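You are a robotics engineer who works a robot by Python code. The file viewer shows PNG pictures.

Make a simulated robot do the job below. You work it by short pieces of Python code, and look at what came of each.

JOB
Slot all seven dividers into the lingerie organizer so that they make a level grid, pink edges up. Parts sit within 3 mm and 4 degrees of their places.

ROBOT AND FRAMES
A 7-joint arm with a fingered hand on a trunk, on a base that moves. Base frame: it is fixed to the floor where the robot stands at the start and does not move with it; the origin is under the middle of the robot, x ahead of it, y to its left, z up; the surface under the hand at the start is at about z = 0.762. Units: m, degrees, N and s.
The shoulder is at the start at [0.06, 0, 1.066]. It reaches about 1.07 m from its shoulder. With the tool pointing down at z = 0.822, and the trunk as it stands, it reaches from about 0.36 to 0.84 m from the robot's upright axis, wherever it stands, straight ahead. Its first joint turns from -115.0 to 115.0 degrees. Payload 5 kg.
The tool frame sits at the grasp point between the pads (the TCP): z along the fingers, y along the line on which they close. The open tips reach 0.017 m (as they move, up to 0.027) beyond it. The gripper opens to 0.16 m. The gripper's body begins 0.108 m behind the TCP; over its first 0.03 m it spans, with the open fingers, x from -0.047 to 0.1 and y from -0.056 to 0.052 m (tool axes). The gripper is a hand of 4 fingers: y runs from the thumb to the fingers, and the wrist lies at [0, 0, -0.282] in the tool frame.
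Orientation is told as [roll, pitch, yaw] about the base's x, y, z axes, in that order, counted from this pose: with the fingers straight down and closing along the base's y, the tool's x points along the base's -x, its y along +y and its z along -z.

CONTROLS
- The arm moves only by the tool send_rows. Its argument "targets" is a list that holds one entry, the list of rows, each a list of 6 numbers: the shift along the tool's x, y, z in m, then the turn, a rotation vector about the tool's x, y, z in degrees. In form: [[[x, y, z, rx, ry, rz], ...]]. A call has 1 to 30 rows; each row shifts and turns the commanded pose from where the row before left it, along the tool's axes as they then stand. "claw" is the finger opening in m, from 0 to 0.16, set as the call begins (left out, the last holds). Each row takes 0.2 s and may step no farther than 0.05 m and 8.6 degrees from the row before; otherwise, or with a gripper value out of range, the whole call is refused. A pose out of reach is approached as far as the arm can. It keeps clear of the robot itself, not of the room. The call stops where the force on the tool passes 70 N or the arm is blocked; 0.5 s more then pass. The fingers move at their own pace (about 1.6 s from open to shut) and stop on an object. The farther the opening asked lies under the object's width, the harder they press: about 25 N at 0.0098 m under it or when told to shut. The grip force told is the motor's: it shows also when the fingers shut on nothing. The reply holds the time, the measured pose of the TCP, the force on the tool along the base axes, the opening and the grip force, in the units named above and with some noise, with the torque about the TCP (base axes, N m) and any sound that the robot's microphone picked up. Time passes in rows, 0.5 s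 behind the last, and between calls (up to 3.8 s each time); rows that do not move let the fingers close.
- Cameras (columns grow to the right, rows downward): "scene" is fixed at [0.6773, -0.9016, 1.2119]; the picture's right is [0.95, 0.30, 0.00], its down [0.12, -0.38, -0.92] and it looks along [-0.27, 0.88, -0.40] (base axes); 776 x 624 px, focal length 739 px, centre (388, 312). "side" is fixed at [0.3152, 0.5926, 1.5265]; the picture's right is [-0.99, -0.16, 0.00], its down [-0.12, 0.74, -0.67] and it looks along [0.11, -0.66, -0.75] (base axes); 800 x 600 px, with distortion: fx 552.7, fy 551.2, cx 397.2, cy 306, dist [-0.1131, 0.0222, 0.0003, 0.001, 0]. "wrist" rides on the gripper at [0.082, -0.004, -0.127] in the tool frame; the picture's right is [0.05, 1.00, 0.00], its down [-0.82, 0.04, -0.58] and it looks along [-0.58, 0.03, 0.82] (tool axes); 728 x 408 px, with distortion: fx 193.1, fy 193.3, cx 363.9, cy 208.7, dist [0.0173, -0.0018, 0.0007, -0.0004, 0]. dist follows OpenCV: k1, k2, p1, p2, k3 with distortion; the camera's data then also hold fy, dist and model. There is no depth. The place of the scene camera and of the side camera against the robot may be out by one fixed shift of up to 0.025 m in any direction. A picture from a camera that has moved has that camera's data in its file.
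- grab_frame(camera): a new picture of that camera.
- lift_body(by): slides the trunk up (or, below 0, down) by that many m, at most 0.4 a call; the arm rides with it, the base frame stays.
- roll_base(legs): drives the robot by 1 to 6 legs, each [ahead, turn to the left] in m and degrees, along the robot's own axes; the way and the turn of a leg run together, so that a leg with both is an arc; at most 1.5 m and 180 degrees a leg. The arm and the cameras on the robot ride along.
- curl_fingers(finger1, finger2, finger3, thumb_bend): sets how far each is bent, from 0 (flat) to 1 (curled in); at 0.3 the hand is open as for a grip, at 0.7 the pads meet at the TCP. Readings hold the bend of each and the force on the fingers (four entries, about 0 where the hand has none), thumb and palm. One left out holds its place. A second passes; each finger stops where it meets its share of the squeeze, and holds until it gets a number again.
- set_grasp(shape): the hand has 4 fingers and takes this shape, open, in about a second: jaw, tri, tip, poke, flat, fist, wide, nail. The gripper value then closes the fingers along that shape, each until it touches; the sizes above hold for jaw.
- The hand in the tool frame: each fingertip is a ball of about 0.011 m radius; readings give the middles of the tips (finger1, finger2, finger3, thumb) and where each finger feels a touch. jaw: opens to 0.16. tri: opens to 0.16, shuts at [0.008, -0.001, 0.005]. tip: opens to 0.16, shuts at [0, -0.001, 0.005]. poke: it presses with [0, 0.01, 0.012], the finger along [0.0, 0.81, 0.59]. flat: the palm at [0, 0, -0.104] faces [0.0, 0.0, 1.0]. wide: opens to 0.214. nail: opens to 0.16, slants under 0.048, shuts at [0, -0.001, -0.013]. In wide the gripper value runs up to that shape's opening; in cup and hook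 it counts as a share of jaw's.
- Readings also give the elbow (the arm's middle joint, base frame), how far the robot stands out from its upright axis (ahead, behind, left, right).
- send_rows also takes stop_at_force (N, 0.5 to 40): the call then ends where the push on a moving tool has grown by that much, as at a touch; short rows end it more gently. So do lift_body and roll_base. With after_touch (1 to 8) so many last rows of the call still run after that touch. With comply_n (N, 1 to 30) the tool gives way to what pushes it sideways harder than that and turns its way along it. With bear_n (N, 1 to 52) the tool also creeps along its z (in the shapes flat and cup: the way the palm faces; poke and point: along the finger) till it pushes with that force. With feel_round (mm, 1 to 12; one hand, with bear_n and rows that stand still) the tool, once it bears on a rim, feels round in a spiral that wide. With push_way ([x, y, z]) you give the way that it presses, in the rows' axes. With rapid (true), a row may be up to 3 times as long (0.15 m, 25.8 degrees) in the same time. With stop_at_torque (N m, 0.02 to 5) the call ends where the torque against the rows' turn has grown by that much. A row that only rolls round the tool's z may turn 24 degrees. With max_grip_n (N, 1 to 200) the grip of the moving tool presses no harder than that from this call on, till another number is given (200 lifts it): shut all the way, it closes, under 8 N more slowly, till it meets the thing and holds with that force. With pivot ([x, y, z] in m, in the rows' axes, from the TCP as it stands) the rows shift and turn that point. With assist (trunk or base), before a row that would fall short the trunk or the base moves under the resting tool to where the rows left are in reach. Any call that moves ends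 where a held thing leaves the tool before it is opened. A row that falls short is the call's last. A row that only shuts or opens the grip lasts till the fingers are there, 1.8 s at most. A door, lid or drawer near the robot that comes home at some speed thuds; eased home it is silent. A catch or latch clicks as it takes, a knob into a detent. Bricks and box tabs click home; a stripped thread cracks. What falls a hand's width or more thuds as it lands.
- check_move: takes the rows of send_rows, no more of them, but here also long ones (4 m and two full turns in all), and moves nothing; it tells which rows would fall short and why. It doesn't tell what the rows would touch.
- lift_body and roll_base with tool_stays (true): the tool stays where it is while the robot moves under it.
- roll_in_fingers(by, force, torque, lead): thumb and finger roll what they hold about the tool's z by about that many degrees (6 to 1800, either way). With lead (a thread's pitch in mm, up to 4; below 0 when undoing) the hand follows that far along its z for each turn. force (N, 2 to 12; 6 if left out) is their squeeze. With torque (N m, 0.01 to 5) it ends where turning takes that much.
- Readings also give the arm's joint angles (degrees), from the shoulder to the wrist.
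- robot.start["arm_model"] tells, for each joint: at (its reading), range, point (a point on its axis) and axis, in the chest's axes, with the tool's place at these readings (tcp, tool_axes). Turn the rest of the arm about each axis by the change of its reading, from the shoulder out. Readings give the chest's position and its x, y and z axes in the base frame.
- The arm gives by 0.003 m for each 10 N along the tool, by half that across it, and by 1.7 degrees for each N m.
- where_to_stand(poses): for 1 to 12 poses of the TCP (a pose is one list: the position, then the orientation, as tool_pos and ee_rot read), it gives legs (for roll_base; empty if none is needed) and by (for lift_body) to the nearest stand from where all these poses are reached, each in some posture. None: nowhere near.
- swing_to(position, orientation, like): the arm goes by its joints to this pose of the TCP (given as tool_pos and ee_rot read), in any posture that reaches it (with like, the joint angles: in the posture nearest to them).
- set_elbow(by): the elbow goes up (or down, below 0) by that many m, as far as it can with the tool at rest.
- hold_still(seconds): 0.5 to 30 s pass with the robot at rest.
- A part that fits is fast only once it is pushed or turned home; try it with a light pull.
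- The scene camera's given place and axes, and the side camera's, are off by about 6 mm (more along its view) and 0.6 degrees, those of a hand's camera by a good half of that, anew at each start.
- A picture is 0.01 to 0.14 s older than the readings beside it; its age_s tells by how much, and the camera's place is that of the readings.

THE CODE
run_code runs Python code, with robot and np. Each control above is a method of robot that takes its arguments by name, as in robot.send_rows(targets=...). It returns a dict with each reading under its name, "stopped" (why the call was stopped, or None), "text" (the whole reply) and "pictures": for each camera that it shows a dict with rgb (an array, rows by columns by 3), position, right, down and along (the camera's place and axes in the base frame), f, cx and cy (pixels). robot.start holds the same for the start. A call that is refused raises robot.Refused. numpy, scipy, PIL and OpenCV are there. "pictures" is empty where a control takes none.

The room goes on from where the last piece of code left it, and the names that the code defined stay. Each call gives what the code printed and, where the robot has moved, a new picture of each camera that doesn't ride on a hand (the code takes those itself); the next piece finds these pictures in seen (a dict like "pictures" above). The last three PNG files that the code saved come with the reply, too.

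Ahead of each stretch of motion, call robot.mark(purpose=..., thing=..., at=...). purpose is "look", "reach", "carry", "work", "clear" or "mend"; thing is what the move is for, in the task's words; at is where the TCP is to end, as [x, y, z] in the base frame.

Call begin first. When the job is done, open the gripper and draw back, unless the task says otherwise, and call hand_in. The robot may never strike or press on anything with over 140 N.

Request:
begin()

```text
The code runs in /workdir/runs/start0.
time_s: 0.0
tool_pos: [0.3932, -0.3784, 1.0493]
ee_rot: [0.1, 0.0, 0.1]
wrist_force: [-0.8, -0.9, -0.6]
moment: [-0.01, 0.02, -0.02]
gripper_width: 0.16
finger_force: 0.0
shape: jaw
bend: [0.3, 0.3, 0.3, 0.3]
finger forces: [0.1, 0.0, 0.1, 0.1, 0.1, 0.0]
fingertips: [[0.0302, 0.0894, 0.0081], [0.0003, 0.0907, 0.0068], [-0.0305, 0.0905, 0.0076], [-0.0001, -0.0921, 0.0037]]
joint angles: [57.1, 12.6, 9.8, 98.5, -25.7, 81.8, -160.1]
elbow: [0.1339, -0.0998, 1.4352]
trunk travel left (down, up): [-0.675, 0.315]
robot x, y, heading: [0.0023, -0.0026, 0.2]
stands out: [0.455, 0.302, 0.345, 0.486]
chest position: [0.0003, -0.0006, 1.0663]
chest axes: [[1.0, 0.0, 0.0], [0.0, 1.0, 0.0001], [0.0, -0.0001, 1.0]]
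at 0 s; pictures: scene, side
```

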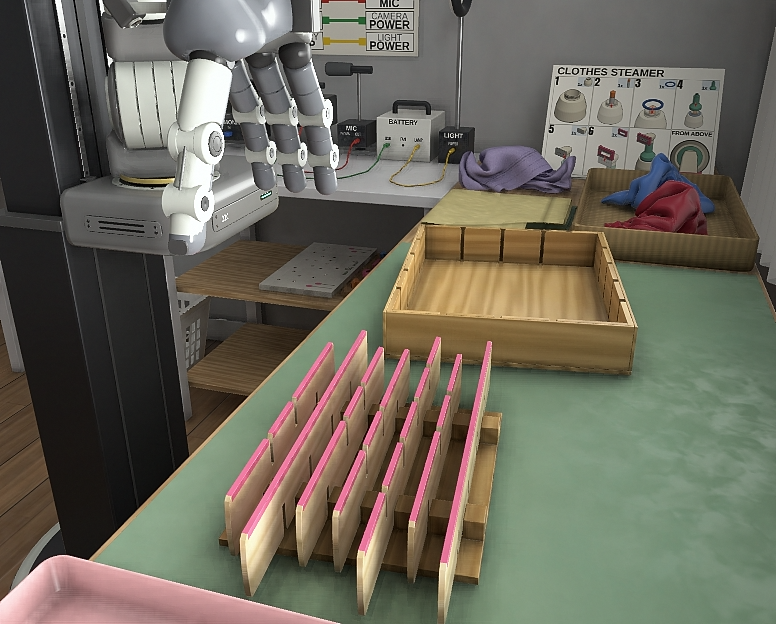

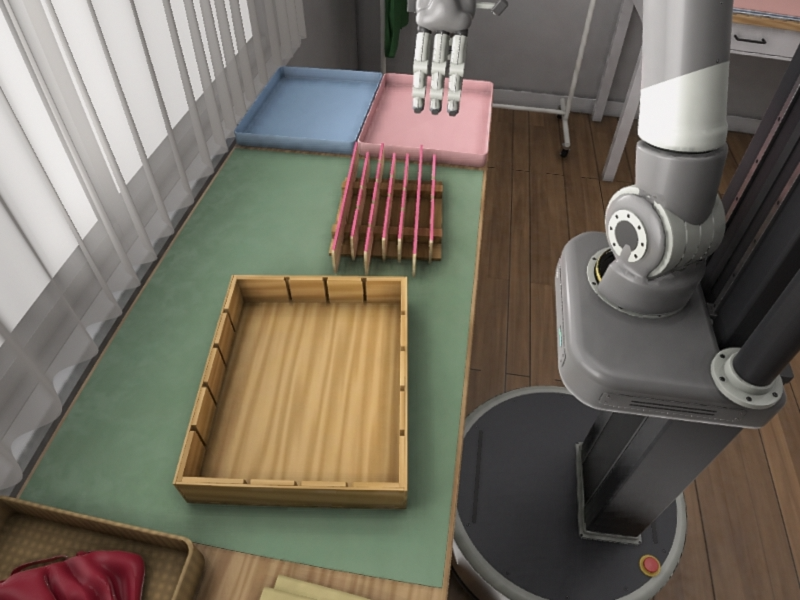

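```python
from PIL import Image
import cv2, json
print(robot.start.keys())
for k,v in robot.start.items():
    if k not in ('pictures','text'): print(k, v)
P0=robot.start['pictures']
for c,p in P0.items():
    print(c,{k:v for k,v in p.items() if k!='rgb'})
w=robot.grab_frame(camera='wrist')
print(w.keys())
pw=w['pictures']['wrist']
print({k:v for k,v in pw.items() if k!='rgb'})
def crop(p,box,s,name):
    im=Image.fromarray(p['rgb'] if isinstance(p,dict) else p).crop(box)
    im=im.resize((int(im.width*s),int(im.height*s)),Image.BICUBIC); im.save(name); return im
crop(P0['scene'],(200,310,520,624),3.5,'a.png')
crop(P0['side'],(310,130,470,290),6,'b.png')
crop(pw,(0,0,728,408),2,'c.png')
```

```text
dict_keys(['stopped', 'text', 'time_s', 'tool_pos', 'ee_rot', 'wrist_force', 'moment', 'gripper_width', 'finger_force', 'shape', 'bend', 'finger forces', 'fingertips', 'joint angles', 'elbow', 'trunk travel left (down, up)', 'robot x, y, heading', 'stands out', 'chest position', 'chest axes', 'pictures', 'arm_model'])
stopped None
time_s 0.0
tool_pos [0.3932, -0.3784, 1.0493]
ee_rot [0.1, 0.0, 0.1]
wrist_force [-0.8, -0.9, -0.6]
moment [-0.01, 0.02, -0.02]
gripper_width 0.16
finger_force 0.0
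shape jaw
bend [0.3, 0.3, 0.3, 0.3]
finger forces [0.1, 0.0, 0.1, 0.1, 0.1, 0.0]
fingertips [[0.0302, 0.0894, 0.0081], [0.0003, 0.0907, 0.0068], [-0.0305, 0.0905, 0.0076], [-0.0001, -0.0921, 0.0037]]
joint angles [57.1, 12.6, 9.8, 98.5, -25.7, 81.8, -160.1]
elbow [0.1339, -0.0998, 1.4352]
trunk travel left (down, up) [-0.675, 0.315]
robot x, y, heading [0.0023, -0.0026, 0.2]
stands out [0.455, 0.302, 0.345, 0.486]
chest position [0.0003, -0.0006, 1.0663]
chest axes [[1.0, 0.0, 0.0], [0.0, 1.0, 0.0001], [0.0, -0.0001, 1.0]]
arm_model {'at': [57.11, 12.61, 9.84, 98.49, -25.73, 81.83, -160.13], 'range': [[-112.0, 112.0], [-18.0, 155.0], [-147.0, 147.0], [2.0, 147.0], [-164.0, 164.0], [-164.0, 164.0], [-172.0, 172.0]], 'point': [[0.06, 0.0001, -0.0999], [0.06, 0.0001, 0.0001], [0.0737, -0.0212, 0.1133], [0.1321, -0.0991, 0.3691], [0.2213, -0.1959, 0.3612], [0.3926, -0.3776, 0.2658], [0.3926, -0.3776, 0.1958]], 'axis': [[0.0, -0.0001, -1.0], [0.8397, 0.543, 0.0], [0.1185, -0.1832, 0.9759], [0.7368, 0.6751, 0.0373], [0.6408, -0.6798, -0.3567], [0.8143, 0.2944, -0.5002], [-0.0001, -0.0001, -1.0]], 'slides': [False, False, False, False, False, False, False], 'tcp': [0.3925, -0.3776, -0.0159], 'tool_axes': [[-1.0, -0.0001, 0.0001], [-0.0001, 1.0, -0.0001], [-0.0001, -0.0001, -1.0]]}
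scene {'position': array([ 0.6773, -0.9016,  1.2119]), 'right': array([0.9544, 0.2985, 0.    ]), 'down': array([ 0.1186, -0.379 , -0.9178]), 'along': array([-0.274 ,  0.8759, -0.3971]), 'f': 739.4, 'cx': 388.0, 'cy': 312.0, 'age_s': 0.097}
wrist {'position': array([ 0.3113, -0.3824,  1.1775]), 'right': array([-5.070e-02,  9.987e-01, -8.000e-04]), 'down': array([0.816 , 0.042 , 0.5766]), 'along': array([ 0.5758,  0.0286, -0.8171]), 'f': 193.1, 'cx': 363.9, 'cy': 208.7, 'fy': 193.3, 'dist': array([ 0.0173, -0.0018,  0.0007, -0.0004,  0.    ]), 'model': 'radial', 'age_s': 0.036}
side {'position': array([0.3152, 0.5926, 1.5265]), 'right': array([-0.9867, -0.1624,  0.    ]), 'down': array([-0.121 ,  0.7354, -0.6668]), 'along': array([ 0.1083, -0.6579, -0.7452]), 'f': 552.7, 'cx': 397.2, 'cy': 306.0, 'fy': 551.2, 'dist': array([-0.1131,  0.0222,  0.0003,  0.001 ,  0.    ]), 'model': 'radial', 'age_s': 0.099}
dict_keys(['stopped', 'text', 'taken', 'pictures'])
{'position': array([ 0.3113, -0.3824,  1.1775]), 'right': array([-5.070e-02,  9.987e-01, -8.000e-04]), 'down': array([0.816 , 0.042 , 0.5766]), 'along': array([ 0.5758,  0.0286, -0.8171]), 'f': 193.1, 'cx': 363.9, 'cy': 208.7, 'fy': 193.3, 'dist': array([ 0.0173, -0.0018,  0.0007, -0.0004,  0.    ]), 'model': 'radial', 'age_s': 0.036}
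at 0 s; pictures: a.png, b.png, c.png
```

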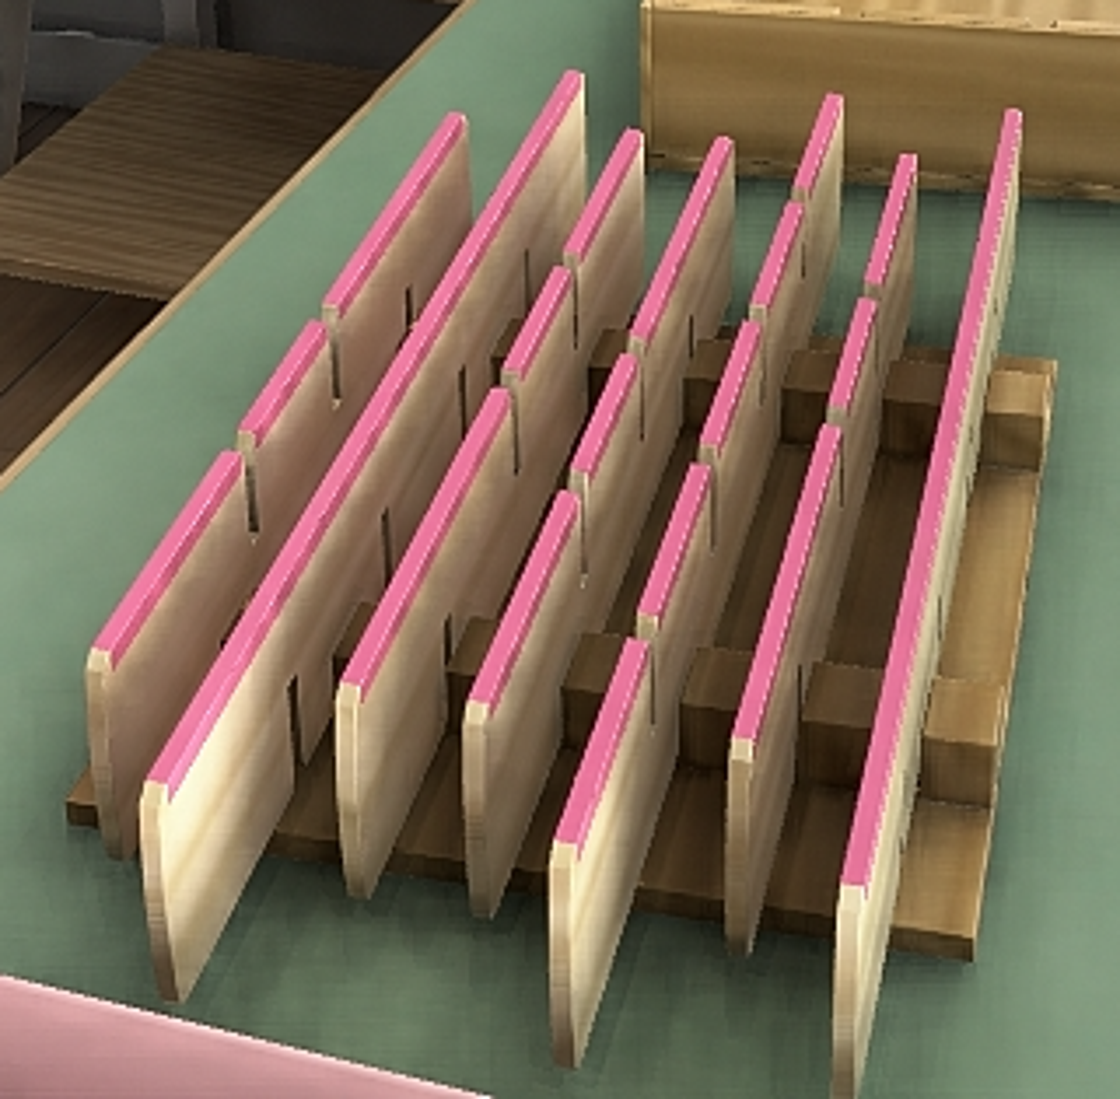

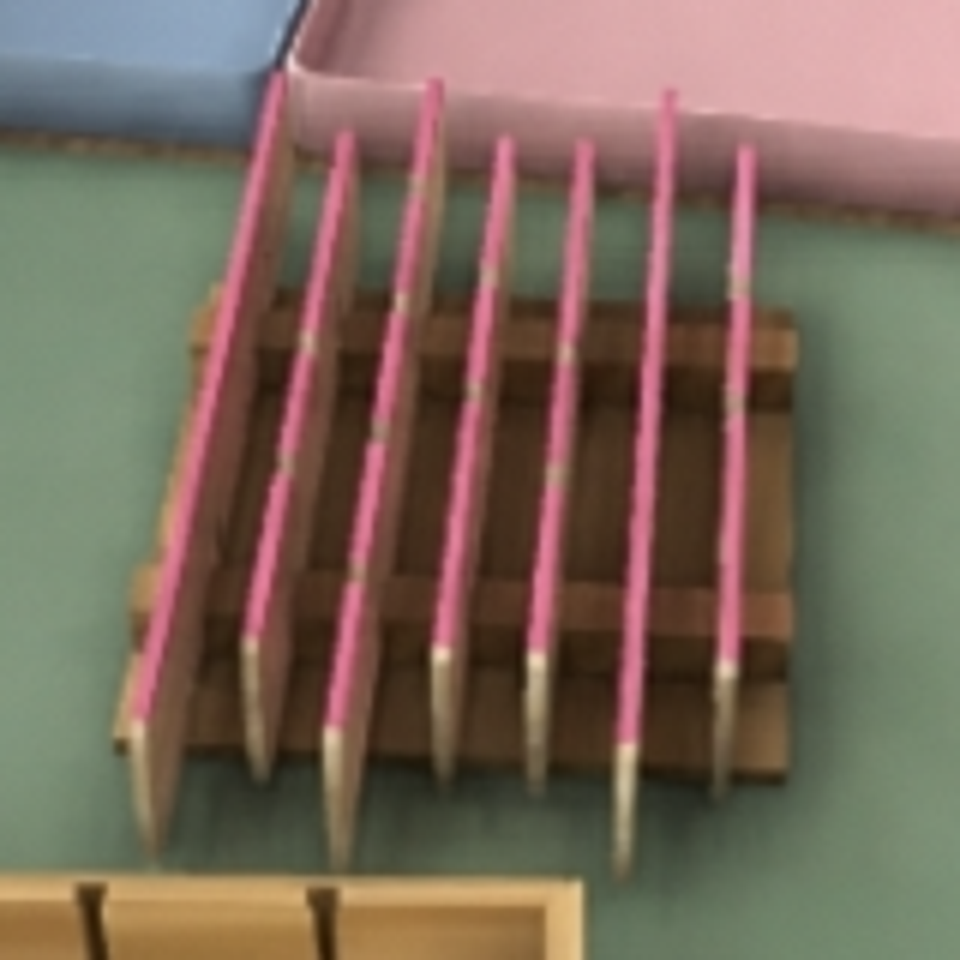

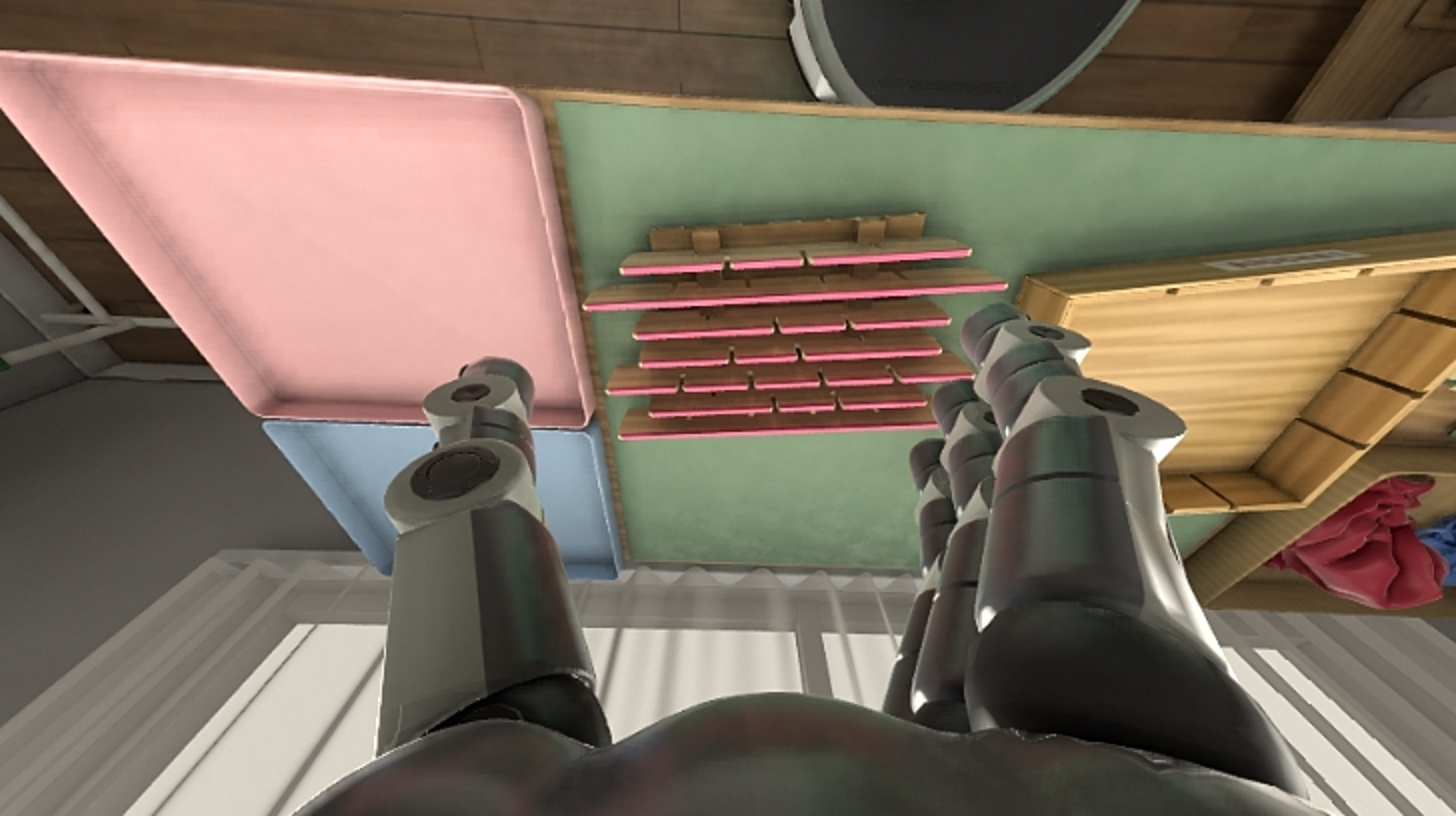

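```python
def avg(cam,n=8):
    ps=[robot.grab_frame(camera=cam)['pictures'][cam] for _ in range(n)]
    p=dict(ps[-1]); p['rgb']=np.mean([q['rgb'].astype(float) for q in ps],0).round().astype(np.uint8); return p
S0=avg('scene'); D0=avg('side'); W0=avg('wrist')
crop(S0,(370,205,650,385),5,'a.png')
crop(D0,(165,260,425,520),4.5,'b.png')
crop(W0,(280,95,520,235),6,'c.png')
```

```text
at 0 s; pictures: a.png, b.png, c.png
```

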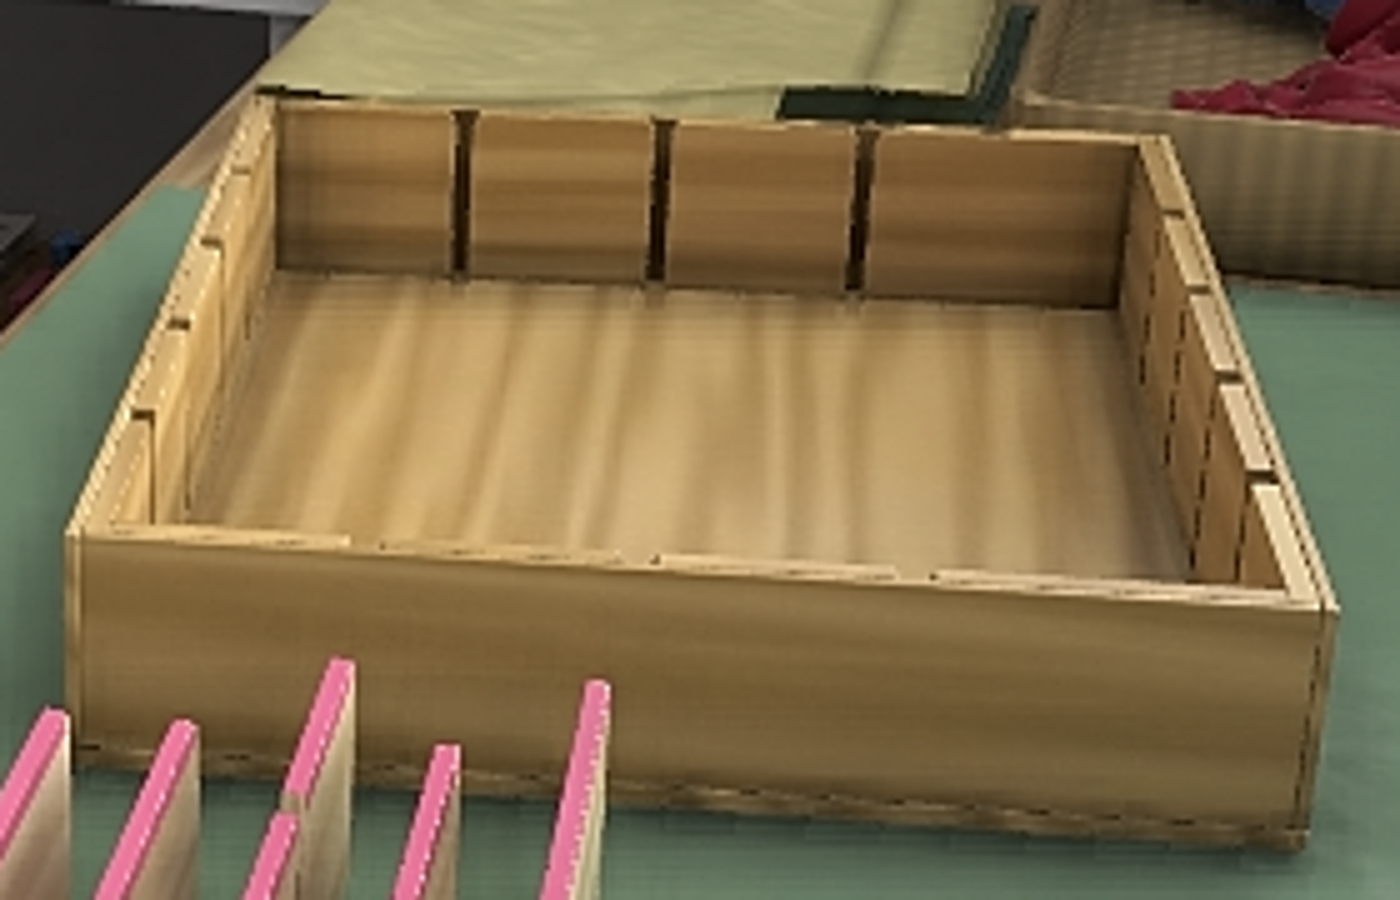

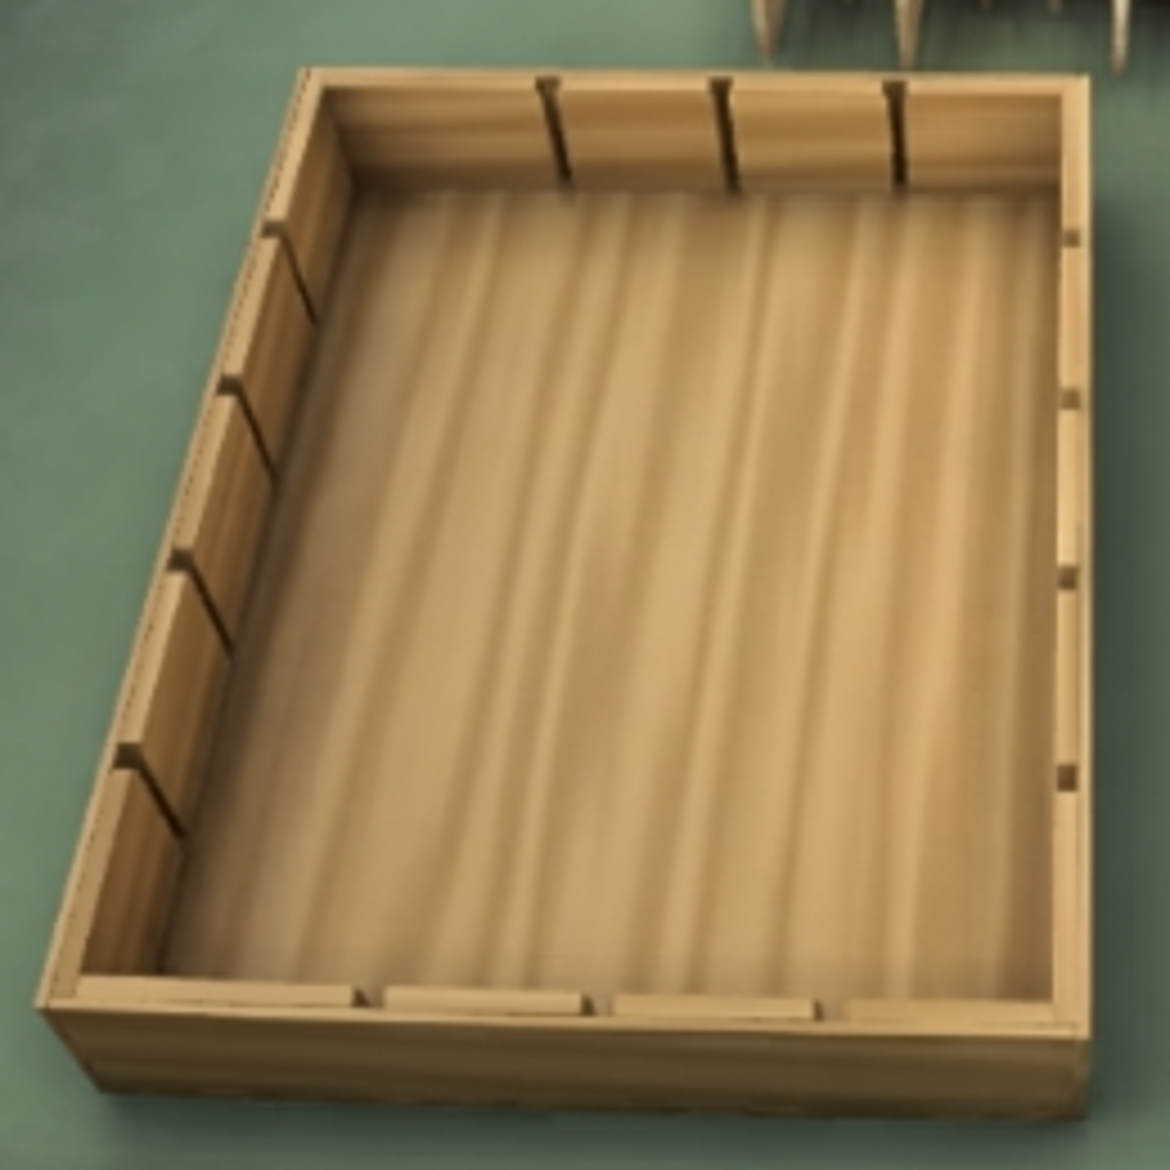

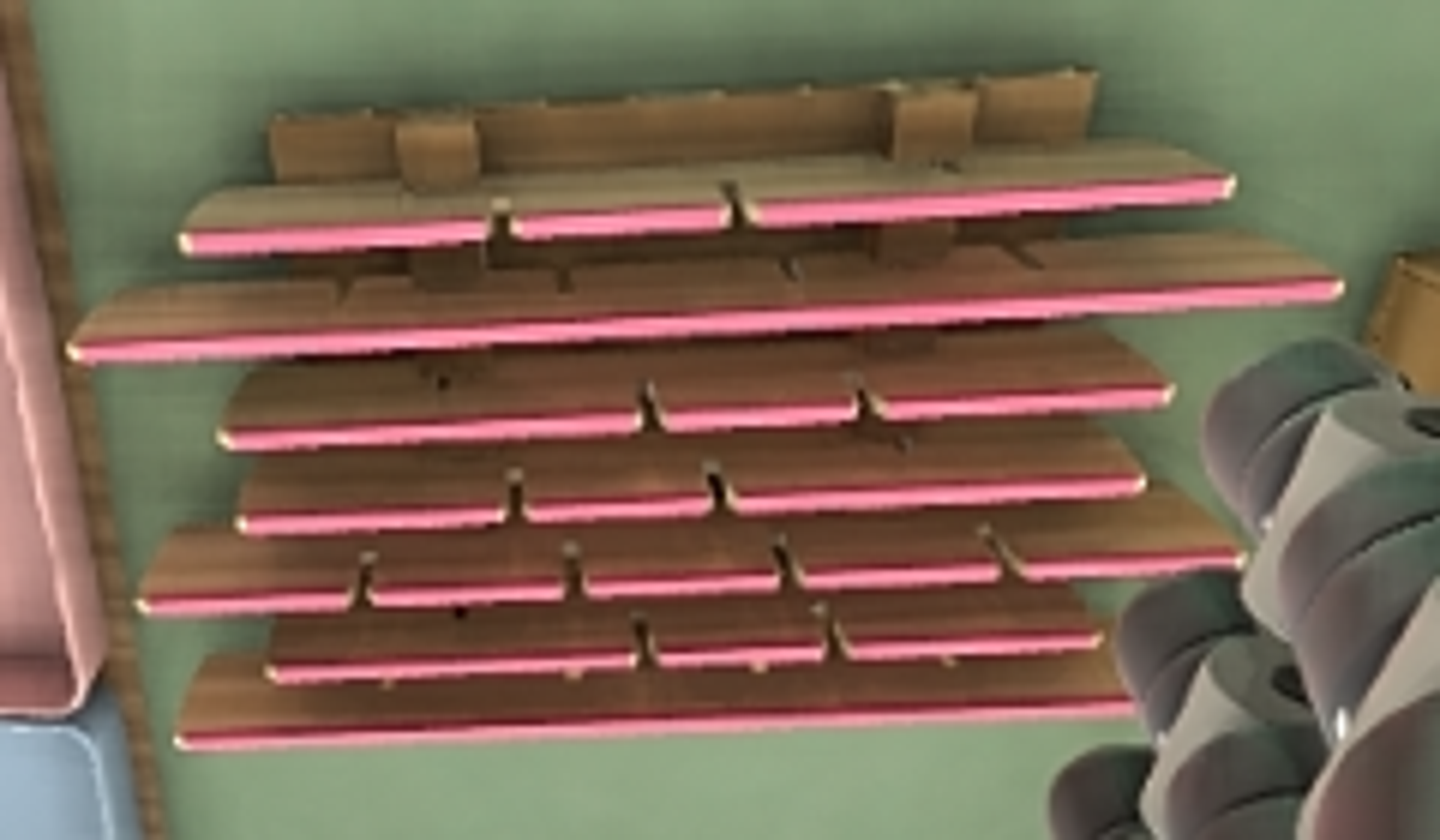

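```python
from scipy.spatial.transform import Rotation as Rot
from scipy.optimize import least_squares
def camR(p): 
    M=np.array([p['right'],p['down'],p['along']],float); u,s,vt=np.linalg.svd(M); return u@vt
def K(p): return np.array([[p['f'],0,p['cx']],[0,p.get('fy',p['f']),p['cy']],[0,0,1.]])
def dist(p): return np.array(p.get('dist',np.zeros(5)),float)
def proj(p,X):
    X=np.atleast_2d(np.array(X,float)); c=(X-p['position'])@camR(p).T
    x=c[:,0]/c[:,2]; y=c[:,1]/c[:,2]; k1,k2,p1,p2,k3=dist(p); r2=x*x+y*y
    rad=1+k1*r2+k2*r2**2+k3*r2**3
    xd=x*rad+2*p1*x*y+p2*(r2+2*x*x); yd=y*rad+p1*(r2+2*y*y)+2*p2*x*y
    return np.c_[p['f']*xd+p['cx'],p.get('fy',p['f'])*yd+p['cy']]
def ray(p,uv):
    n=cv2.undistortPointsIter(np.array([[uv]],float),K(p),dist(p),None,None,(3,50,1e-10))[0,0]
    d=np.array([n[0],n[1],1])@camR(p); return d/np.linalg.norm(d)
def onz(p,uv,z):
    d=ray(p,uv); return p['position']+d*(z-p['position'][2])/d[2]
def tri(obs):
    A=np.zeros((3,3));b=np.zeros(3)
    for p,uv in obs:
        d=ray(p,uv);M=np.eye(3)-np.outer(d,d);A+=M;b+=M@p['position']
    X=np.linalg.solve(A,b); return X,[np.round(proj(p,X)[0]-uv,1) for p,uv in obs]
def un(pt,box,s): return (box[0]+pt[0]/s-0.5, box[1]+pt[1]/s-0.5)
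np.set_printoptions(precision=4,suppress=True,linewidth=150)
sb=(200,310);db=(310,130);wb=(280,95)
# pink ends: near scene cam(-y), far(+y)
sc_m=[(100,651),(155,782),(350,684),(478,703),(566,843),(742,739),(853,884)]
sc_p=[(457,115),(573,72),(633,131),(723,139),(834,96),(907,155),(1013,111)]
sd_m=[(746,146),(670,91),(585,141),(506,137),(435,80),(346,131),(279,74)]
sd_p=[(728,661),(627,744),(538,654),(443,649),(333,728),(251,638),(139,721)]
wr_m=[(190,243),(79,353),(230,439),(246,524),(149,606),(277,675),(186,743)]
wr_p=[(1228,186),(1336,288),(1166,395),(1138,484),(1237,559),(1094,639),None]
for i in range(7):
    a,ra=tri([(S0,un(sc_m[i],sb,3.5)),(D0,un(sd_m[i],db,6))]); b,rb=tri([(S0,un(sc_p[i],sb,3.5)),(D0,un(sd_p[i],db,6))])
    print(i+1,a,b,np.linalg.norm(a-b).round(4),ra,rb)
    print('   w',onz(W0,un(wr_m[i],wb,6),0.83),onz(W0,un(wr_p[i],wb,6),0.83) if wr_p[i] else None)
sc_c=[(66,533),(1339,609),(1168,137),(256,96)]
sd_c=[(1090,75),(301,67),(36,1005),(1089,1037)]
for a,b in zip(sc_c,sd_c):
    print(tri([(S0,un(a,(370,205),5)),(D0,un(b,(165,260),4.5))]))
```

```text
1 [ 0.4091 -0.4764  0.8415] [ 0.3816 -0.1868  0.8407] 0.2909 [array([-1. , -0.3]), array([-0.4,  0.1])] [array([-1.6, -0.3]), array([-1. ,  0.2])]
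   w [ 0.405  -0.4693  0.83  ] [ 0.3752 -0.1773  0.83  ]
2 [ 0.4419 -0.5118  0.8404] [ 0.4073 -0.1439  0.8409] 0.3695 [array([-0.5, -0.1]), array([-0.2,  0.1])] [array([-1.5, -0.2]), array([-1. ,  0.2])]
   w [ 0.4393 -0.5065  0.83  ] [ 0.4013 -0.1344  0.83  ]
3 [ 0.4687 -0.4702  0.8414] [ 0.4407 -0.1808  0.8405] 0.2908 [array([-0.9, -0.2]), array([-0.3,  0.1])] [array([-1.7, -0.2]), array([-1. ,  0.2])]
   w [ 0.4648 -0.4631  0.83  ] [ 0.4356 -0.1714  0.83  ]
4 [ 0.4984 -0.468   0.8415] [ 0.4704 -0.1783  0.8407] 0.2911 [array([-1.1, -0.2]), array([-0.4,  0.1])] [array([-1.7, -0.1]), array([-1. ,  0.1])]
   w [ 0.4949 -0.4604  0.83  ] [ 0.4656 -0.169   0.83  ]
5 [ 0.5319 -0.504   0.841 ] [ 0.4971 -0.1367  0.841 ] 0.369 [array([-1. , -0.1]), array([-0.3,  0. ])] [array([-1.7, -0. ]), array([-1.1,  0. ])]
   w [ 0.5288 -0.4968  0.83  ] [ 0.4912 -0.1257  0.83  ]
6 [ 0.5581 -0.4625  0.8417] [ 0.5305 -0.1734  0.8414] 0.2904 [array([-0.9, -0.1]), array([-0.3,  0. ])] [array([-1.4,  0. ]), array([-0.8,  0. ])]
   w [ 0.5559 -0.454   0.83  ] [ 0.5253 -0.1626  0.83  ]
7 [ 0.5916 -0.4985  0.8414] [ 0.5565 -0.1307  0.841 ] 0.3695 [array([-0.8, -0. ]), array([-0.2,  0. ])] [array([-1.7,  0.1]), array([-1.1, -0.1])]
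   w [ 0.5892 -0.4904  0.83  ] None
(array([ 0.4119, -0.0834,  0.8413]), [array([-1.8, -0.2]), array([-1.3,  0.2])])
(array([ 0.7198, -0.0392,  0.8417]), [array([-1.9,  0.6]), array([-1.3, -0.4])])
(array([0.6624, 0.3465, 0.8401]), [array([-2.3,  0.8]), array([-2.9, -0.6])])
(array([0.3555, 0.3028, 0.8412]), [array([-2.7, -0.2]), array([-3.6,  0.3])])
at 0 s; pictures: none, as the robot has not moved
```

```python
from PIL import ImageDraw
def rect(p,o,ex,ey,ur,vr,res=0.0004,grid=0.01,name=None):
    o,ex,ey=map(lambda a:np.array(a,float),(o,ex,ey))
    u=np.arange(ur[0],ur[1],res);v=np.arange(vr[1],vr[0],-res)
    U,V=np.meshgrid(u,v);X=o+U[...,None]*ex+V[...,None]*ey
    uv=proj(p,X.reshape(-1,3)).reshape(U.shape+(2,)).astype(np.float32)
    im=cv2.remap(p['rgb'],uv[...,0],uv[...,1],cv2.INTER_CUBIC)
    im=Image.fromarray(im);d=ImageDraw.Draw(im)
    if grid:
        for a in np.arange(np.ceil(ur[0]/grid)*grid,ur[1],grid):
            x=(a-ur[0])/res; big=round(a/grid)%2==0; d.line([(x,0),(x,12 if big else 6)],fill=(255,255,0))
            if big:d.text((x+2,10),'%d'%round(a*1000),fill=(255,255,0))
        for a in np.arange(np.ceil(vr[0]/grid)*grid,vr[1],grid):
            y=(vr[1]-a)/res; big=round(a/grid)%2==0; d.line([(0,y),(12 if big else 6,y)],fill=(255,255,0))
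            if big:d.text((14,y-5),'%d'%round(a*1000),fill=(255,255,0))
    if name: im.save(name)
    return im
def axes(a):
    a=np.radians(a);return np.array([np.cos(a),np.sin(a),0]),np.array([-np.sin(a),np.cos(a),0])
ex,ey=axes(8.25)
rect(D0,[0.5385,0.1317,0.841],ex,ey,(-0.2,0.2),(-0.22,0.22),name='a.png')
ex,ey=axes(5.5)
rect(W0,[0.48,-0.3145,0.833],ey,-ex,(-0.22,0.22),(-0.12,0.12),res=0.0003,name='b.png')
rect(S0,[0.4845,-0.3235,0.841],ey,-ex,(-0.22,0.22),(-0.12,0.12),res=0.0003,name='c.png')
```

```text
at 0 s; pictures: a.png, b.png, c.png
```

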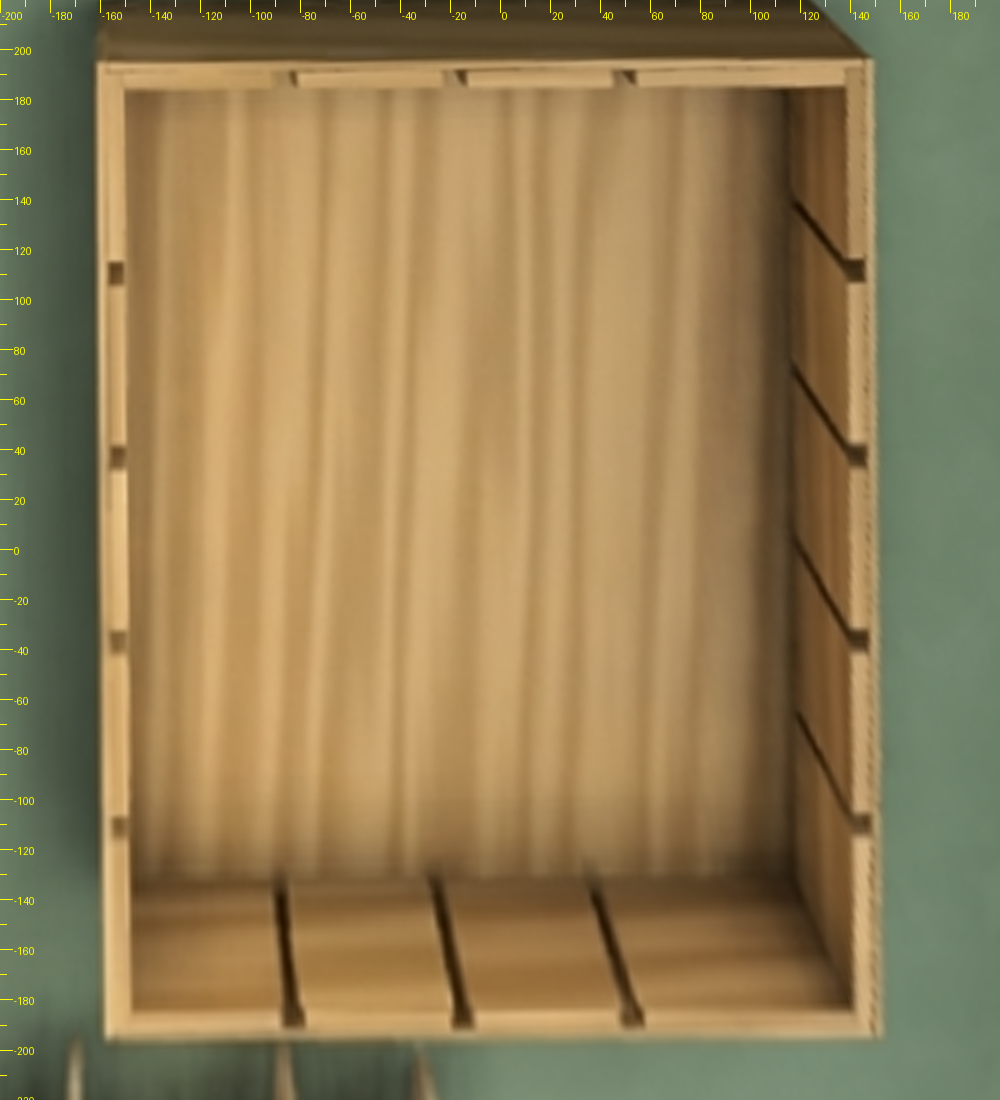

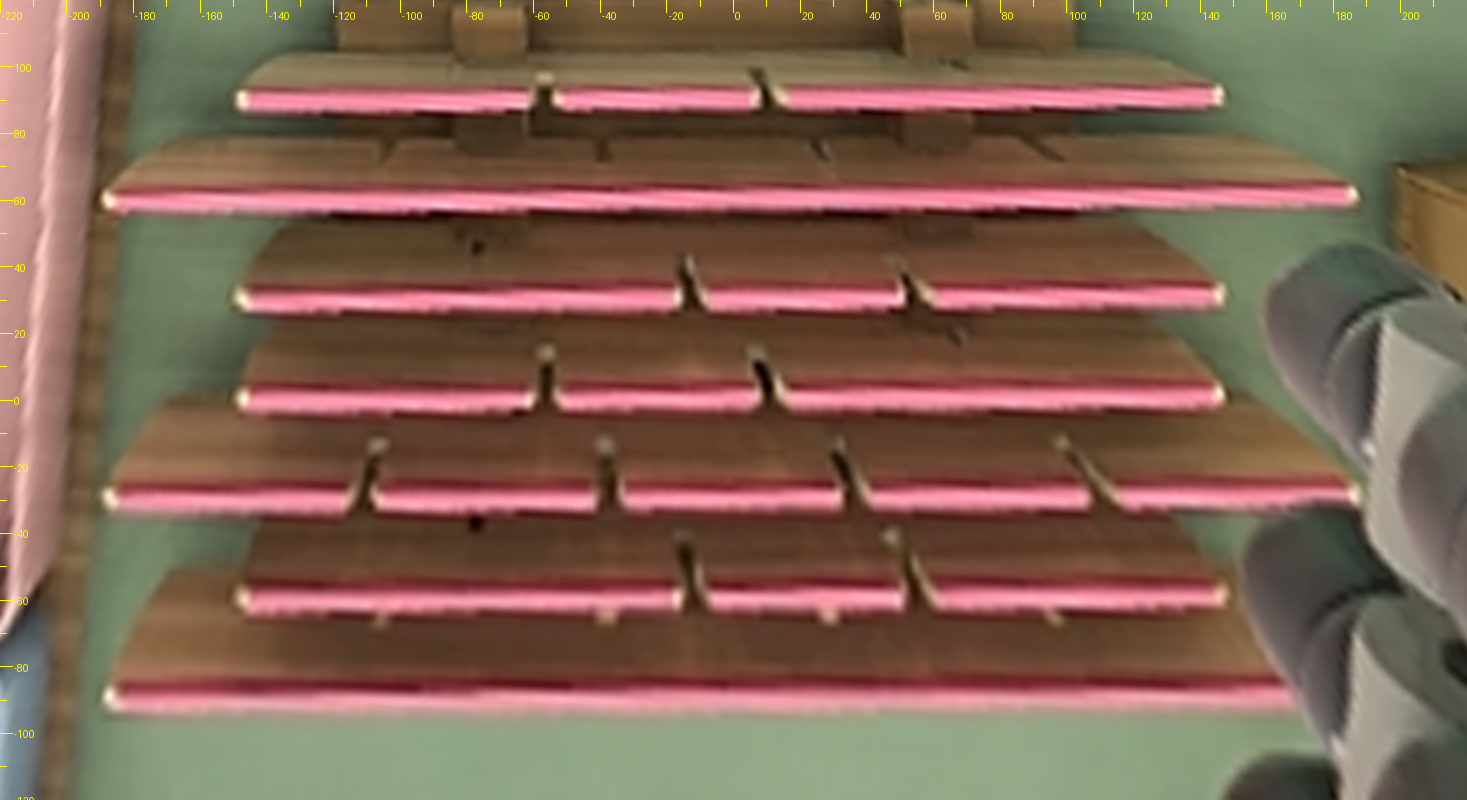

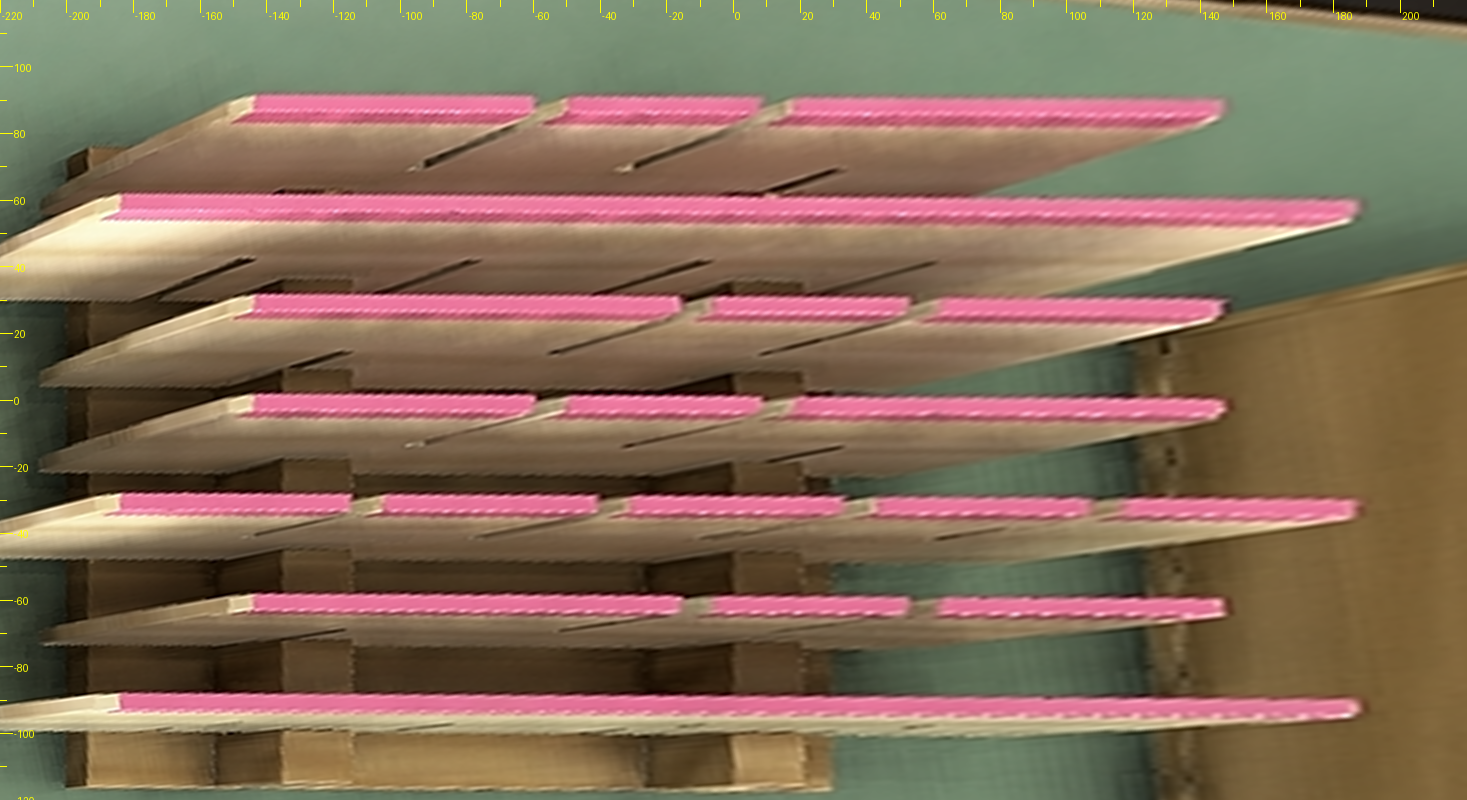

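```python
R0=np.diag([-1.,1,-1])
def Rof(rpy): return Rot.from_euler('xyz',rpy,degrees=True).as_matrix()@R0
def rpyof(R): return Rot.from_matrix(R@R0.T).as_euler('xyz',degrees=True)
cmd={'p':np.array([0.3930,-0.3780,1.0504]),'R':Rof([0,0,0])}
LOG=[]
def rows_from(poses,p=None,R=None):
    p=cmd['p'] if p is None else p; R=cmd['R'] if R is None else R; rows=[]
    for q,Q in poses:
        rows.append([float(v) for v in np.r_[R.T@(q-p),Rot.from_matrix(R.T@Q).as_rotvec(degrees=True)]]); p,R=q,Q
    return rows
def ease(n): 
    t=np.arange(1,n+1)/n; return 0.5*t+0.5*(1-np.cos(np.pi*t))/2
def line(q,Q,n=None,step=0.035,astep=6.3,p=None,R=None,lin=False):
    p=cmd['p'] if p is None else p; R=cmd['R'] if R is None else R; q=np.array(q,float)
    rv=Rot.from_matrix(Q@R.T).as_rotvec()
    if n is None: n=int(max(1,np.ceil(np.linalg.norm(q-p)/step),np.ceil(np.degrees(np.linalg.norm(rv))/astep)))
    ts=np.arange(1,n+1)/n if lin else ease(n)
    return [(p+(q-p)*t,Rot.from_rotvec(rv*t).as_matrix()@R) for t in ts]
def show(r):
    for k in ('stopped','time_s','tool_pos','ee_rot','wrist_force','moment','gripper_width','finger_force','finger forces','fingertips','joint angles'): print(k,r.get(k),end='; ')
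    print()
    ex_=[l for l in r['text'].split('\n') if l.split(':')[0] not in ('time_s','tool_pos','ee_rot','wrist_force','moment','gripper_width','finger_force','finger forces','fingertips','joint angles','shape','bend','elbow','trunk travel left (down, up)','robot x, y, heading','stands out','chest position','chest axes')]
    if ex_: print('  TEXT:',ex_)
def go(poses,quiet=False,**kw):
    r=robot.send_rows(targets=[rows_from(poses)],**kw)
    if r['stopped'] is None: cmd['p'],cmd['R']=poses[-1][0].copy(),poses[-1][1].copy()
    else: cmd['p'],cmd['R']=np.array(r['tool_pos']),Rof(r['ee_rot'])
    LOG.append(r)
    if not quiet: show(r)
    return r
tgt=np.array([0.511,-0.311,0.895])
ps=line(tgt,Rof([0,0,-84.5]))
print(len(ps)); print(robot.check_move(targets=[rows_from(ps)])['text'])
robot.mark(purpose='reach',thing='long divider with the top notches',at=[0.511,-0.311,0.825])
r=go(ps,claw=0.011)
S1=avg('scene'); D1=avg('side'); W1=avg('wrist')
print({k:v for k,v in W1.items() if k!='rgb'})
crop(S1,(230,150,560,480),3.5,'a.png'); crop(W1,(0,0,728,408),2,'c.png')
```

```text
14
every row is in reach
fingertips at the last pose, as now bent (base frame): [[0.597, -0.272, 0.888], [0.6, -0.302, 0.888], [0.603, -0.332, 0.888], [0.419, -0.32, 0.891]]
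stopped None; time_s 3.3; tool_pos [0.5098, -0.3119, 0.893]; ee_rot [-0.1, 0.0, -84.5]; wrist_force [-0.5, 0.4, 0.3]; moment [-0.01, -0.01, 0.01]; gripper_width 0.0128; finger_force 0.1; finger forces [0.1, 0.1, 0.0, 0.0, 0.0, 0.0]; fingertips [[0.0297, 0.015, 0.005], [-0.0001, 0.0126, 0.0047], [-0.0294, 0.0132, 0.0052], [-0.0004, -0.0162, 0.0017]]; joint angles [34.2, 27.9, -0.5, 100.6, -16.0, 60.3, -56.5]; 
  TEXT: ["joints allow a turn about the tool's z of: [330.0, -140.0]"]
{'position': array([ 0.5004, -0.2291,  1.0212]), 'right': array([ 0.9891,  0.1474, -0.0016]), 'down': array([ 0.1214, -0.8083,  0.5761]), 'along': array([ 0.0836, -0.57  , -0.8173]), 'f': 193.1, 'cx': 363.9, 'cy': 208.7, 'fy': 193.3, 'dist': array([ 0.0173, -0.0018,  0.0007, -0.0004,  0.    ]), 'model': 'radial', 'age_s': 0.025}
at 3 s; pictures: scene, side, a.png, c.png
```

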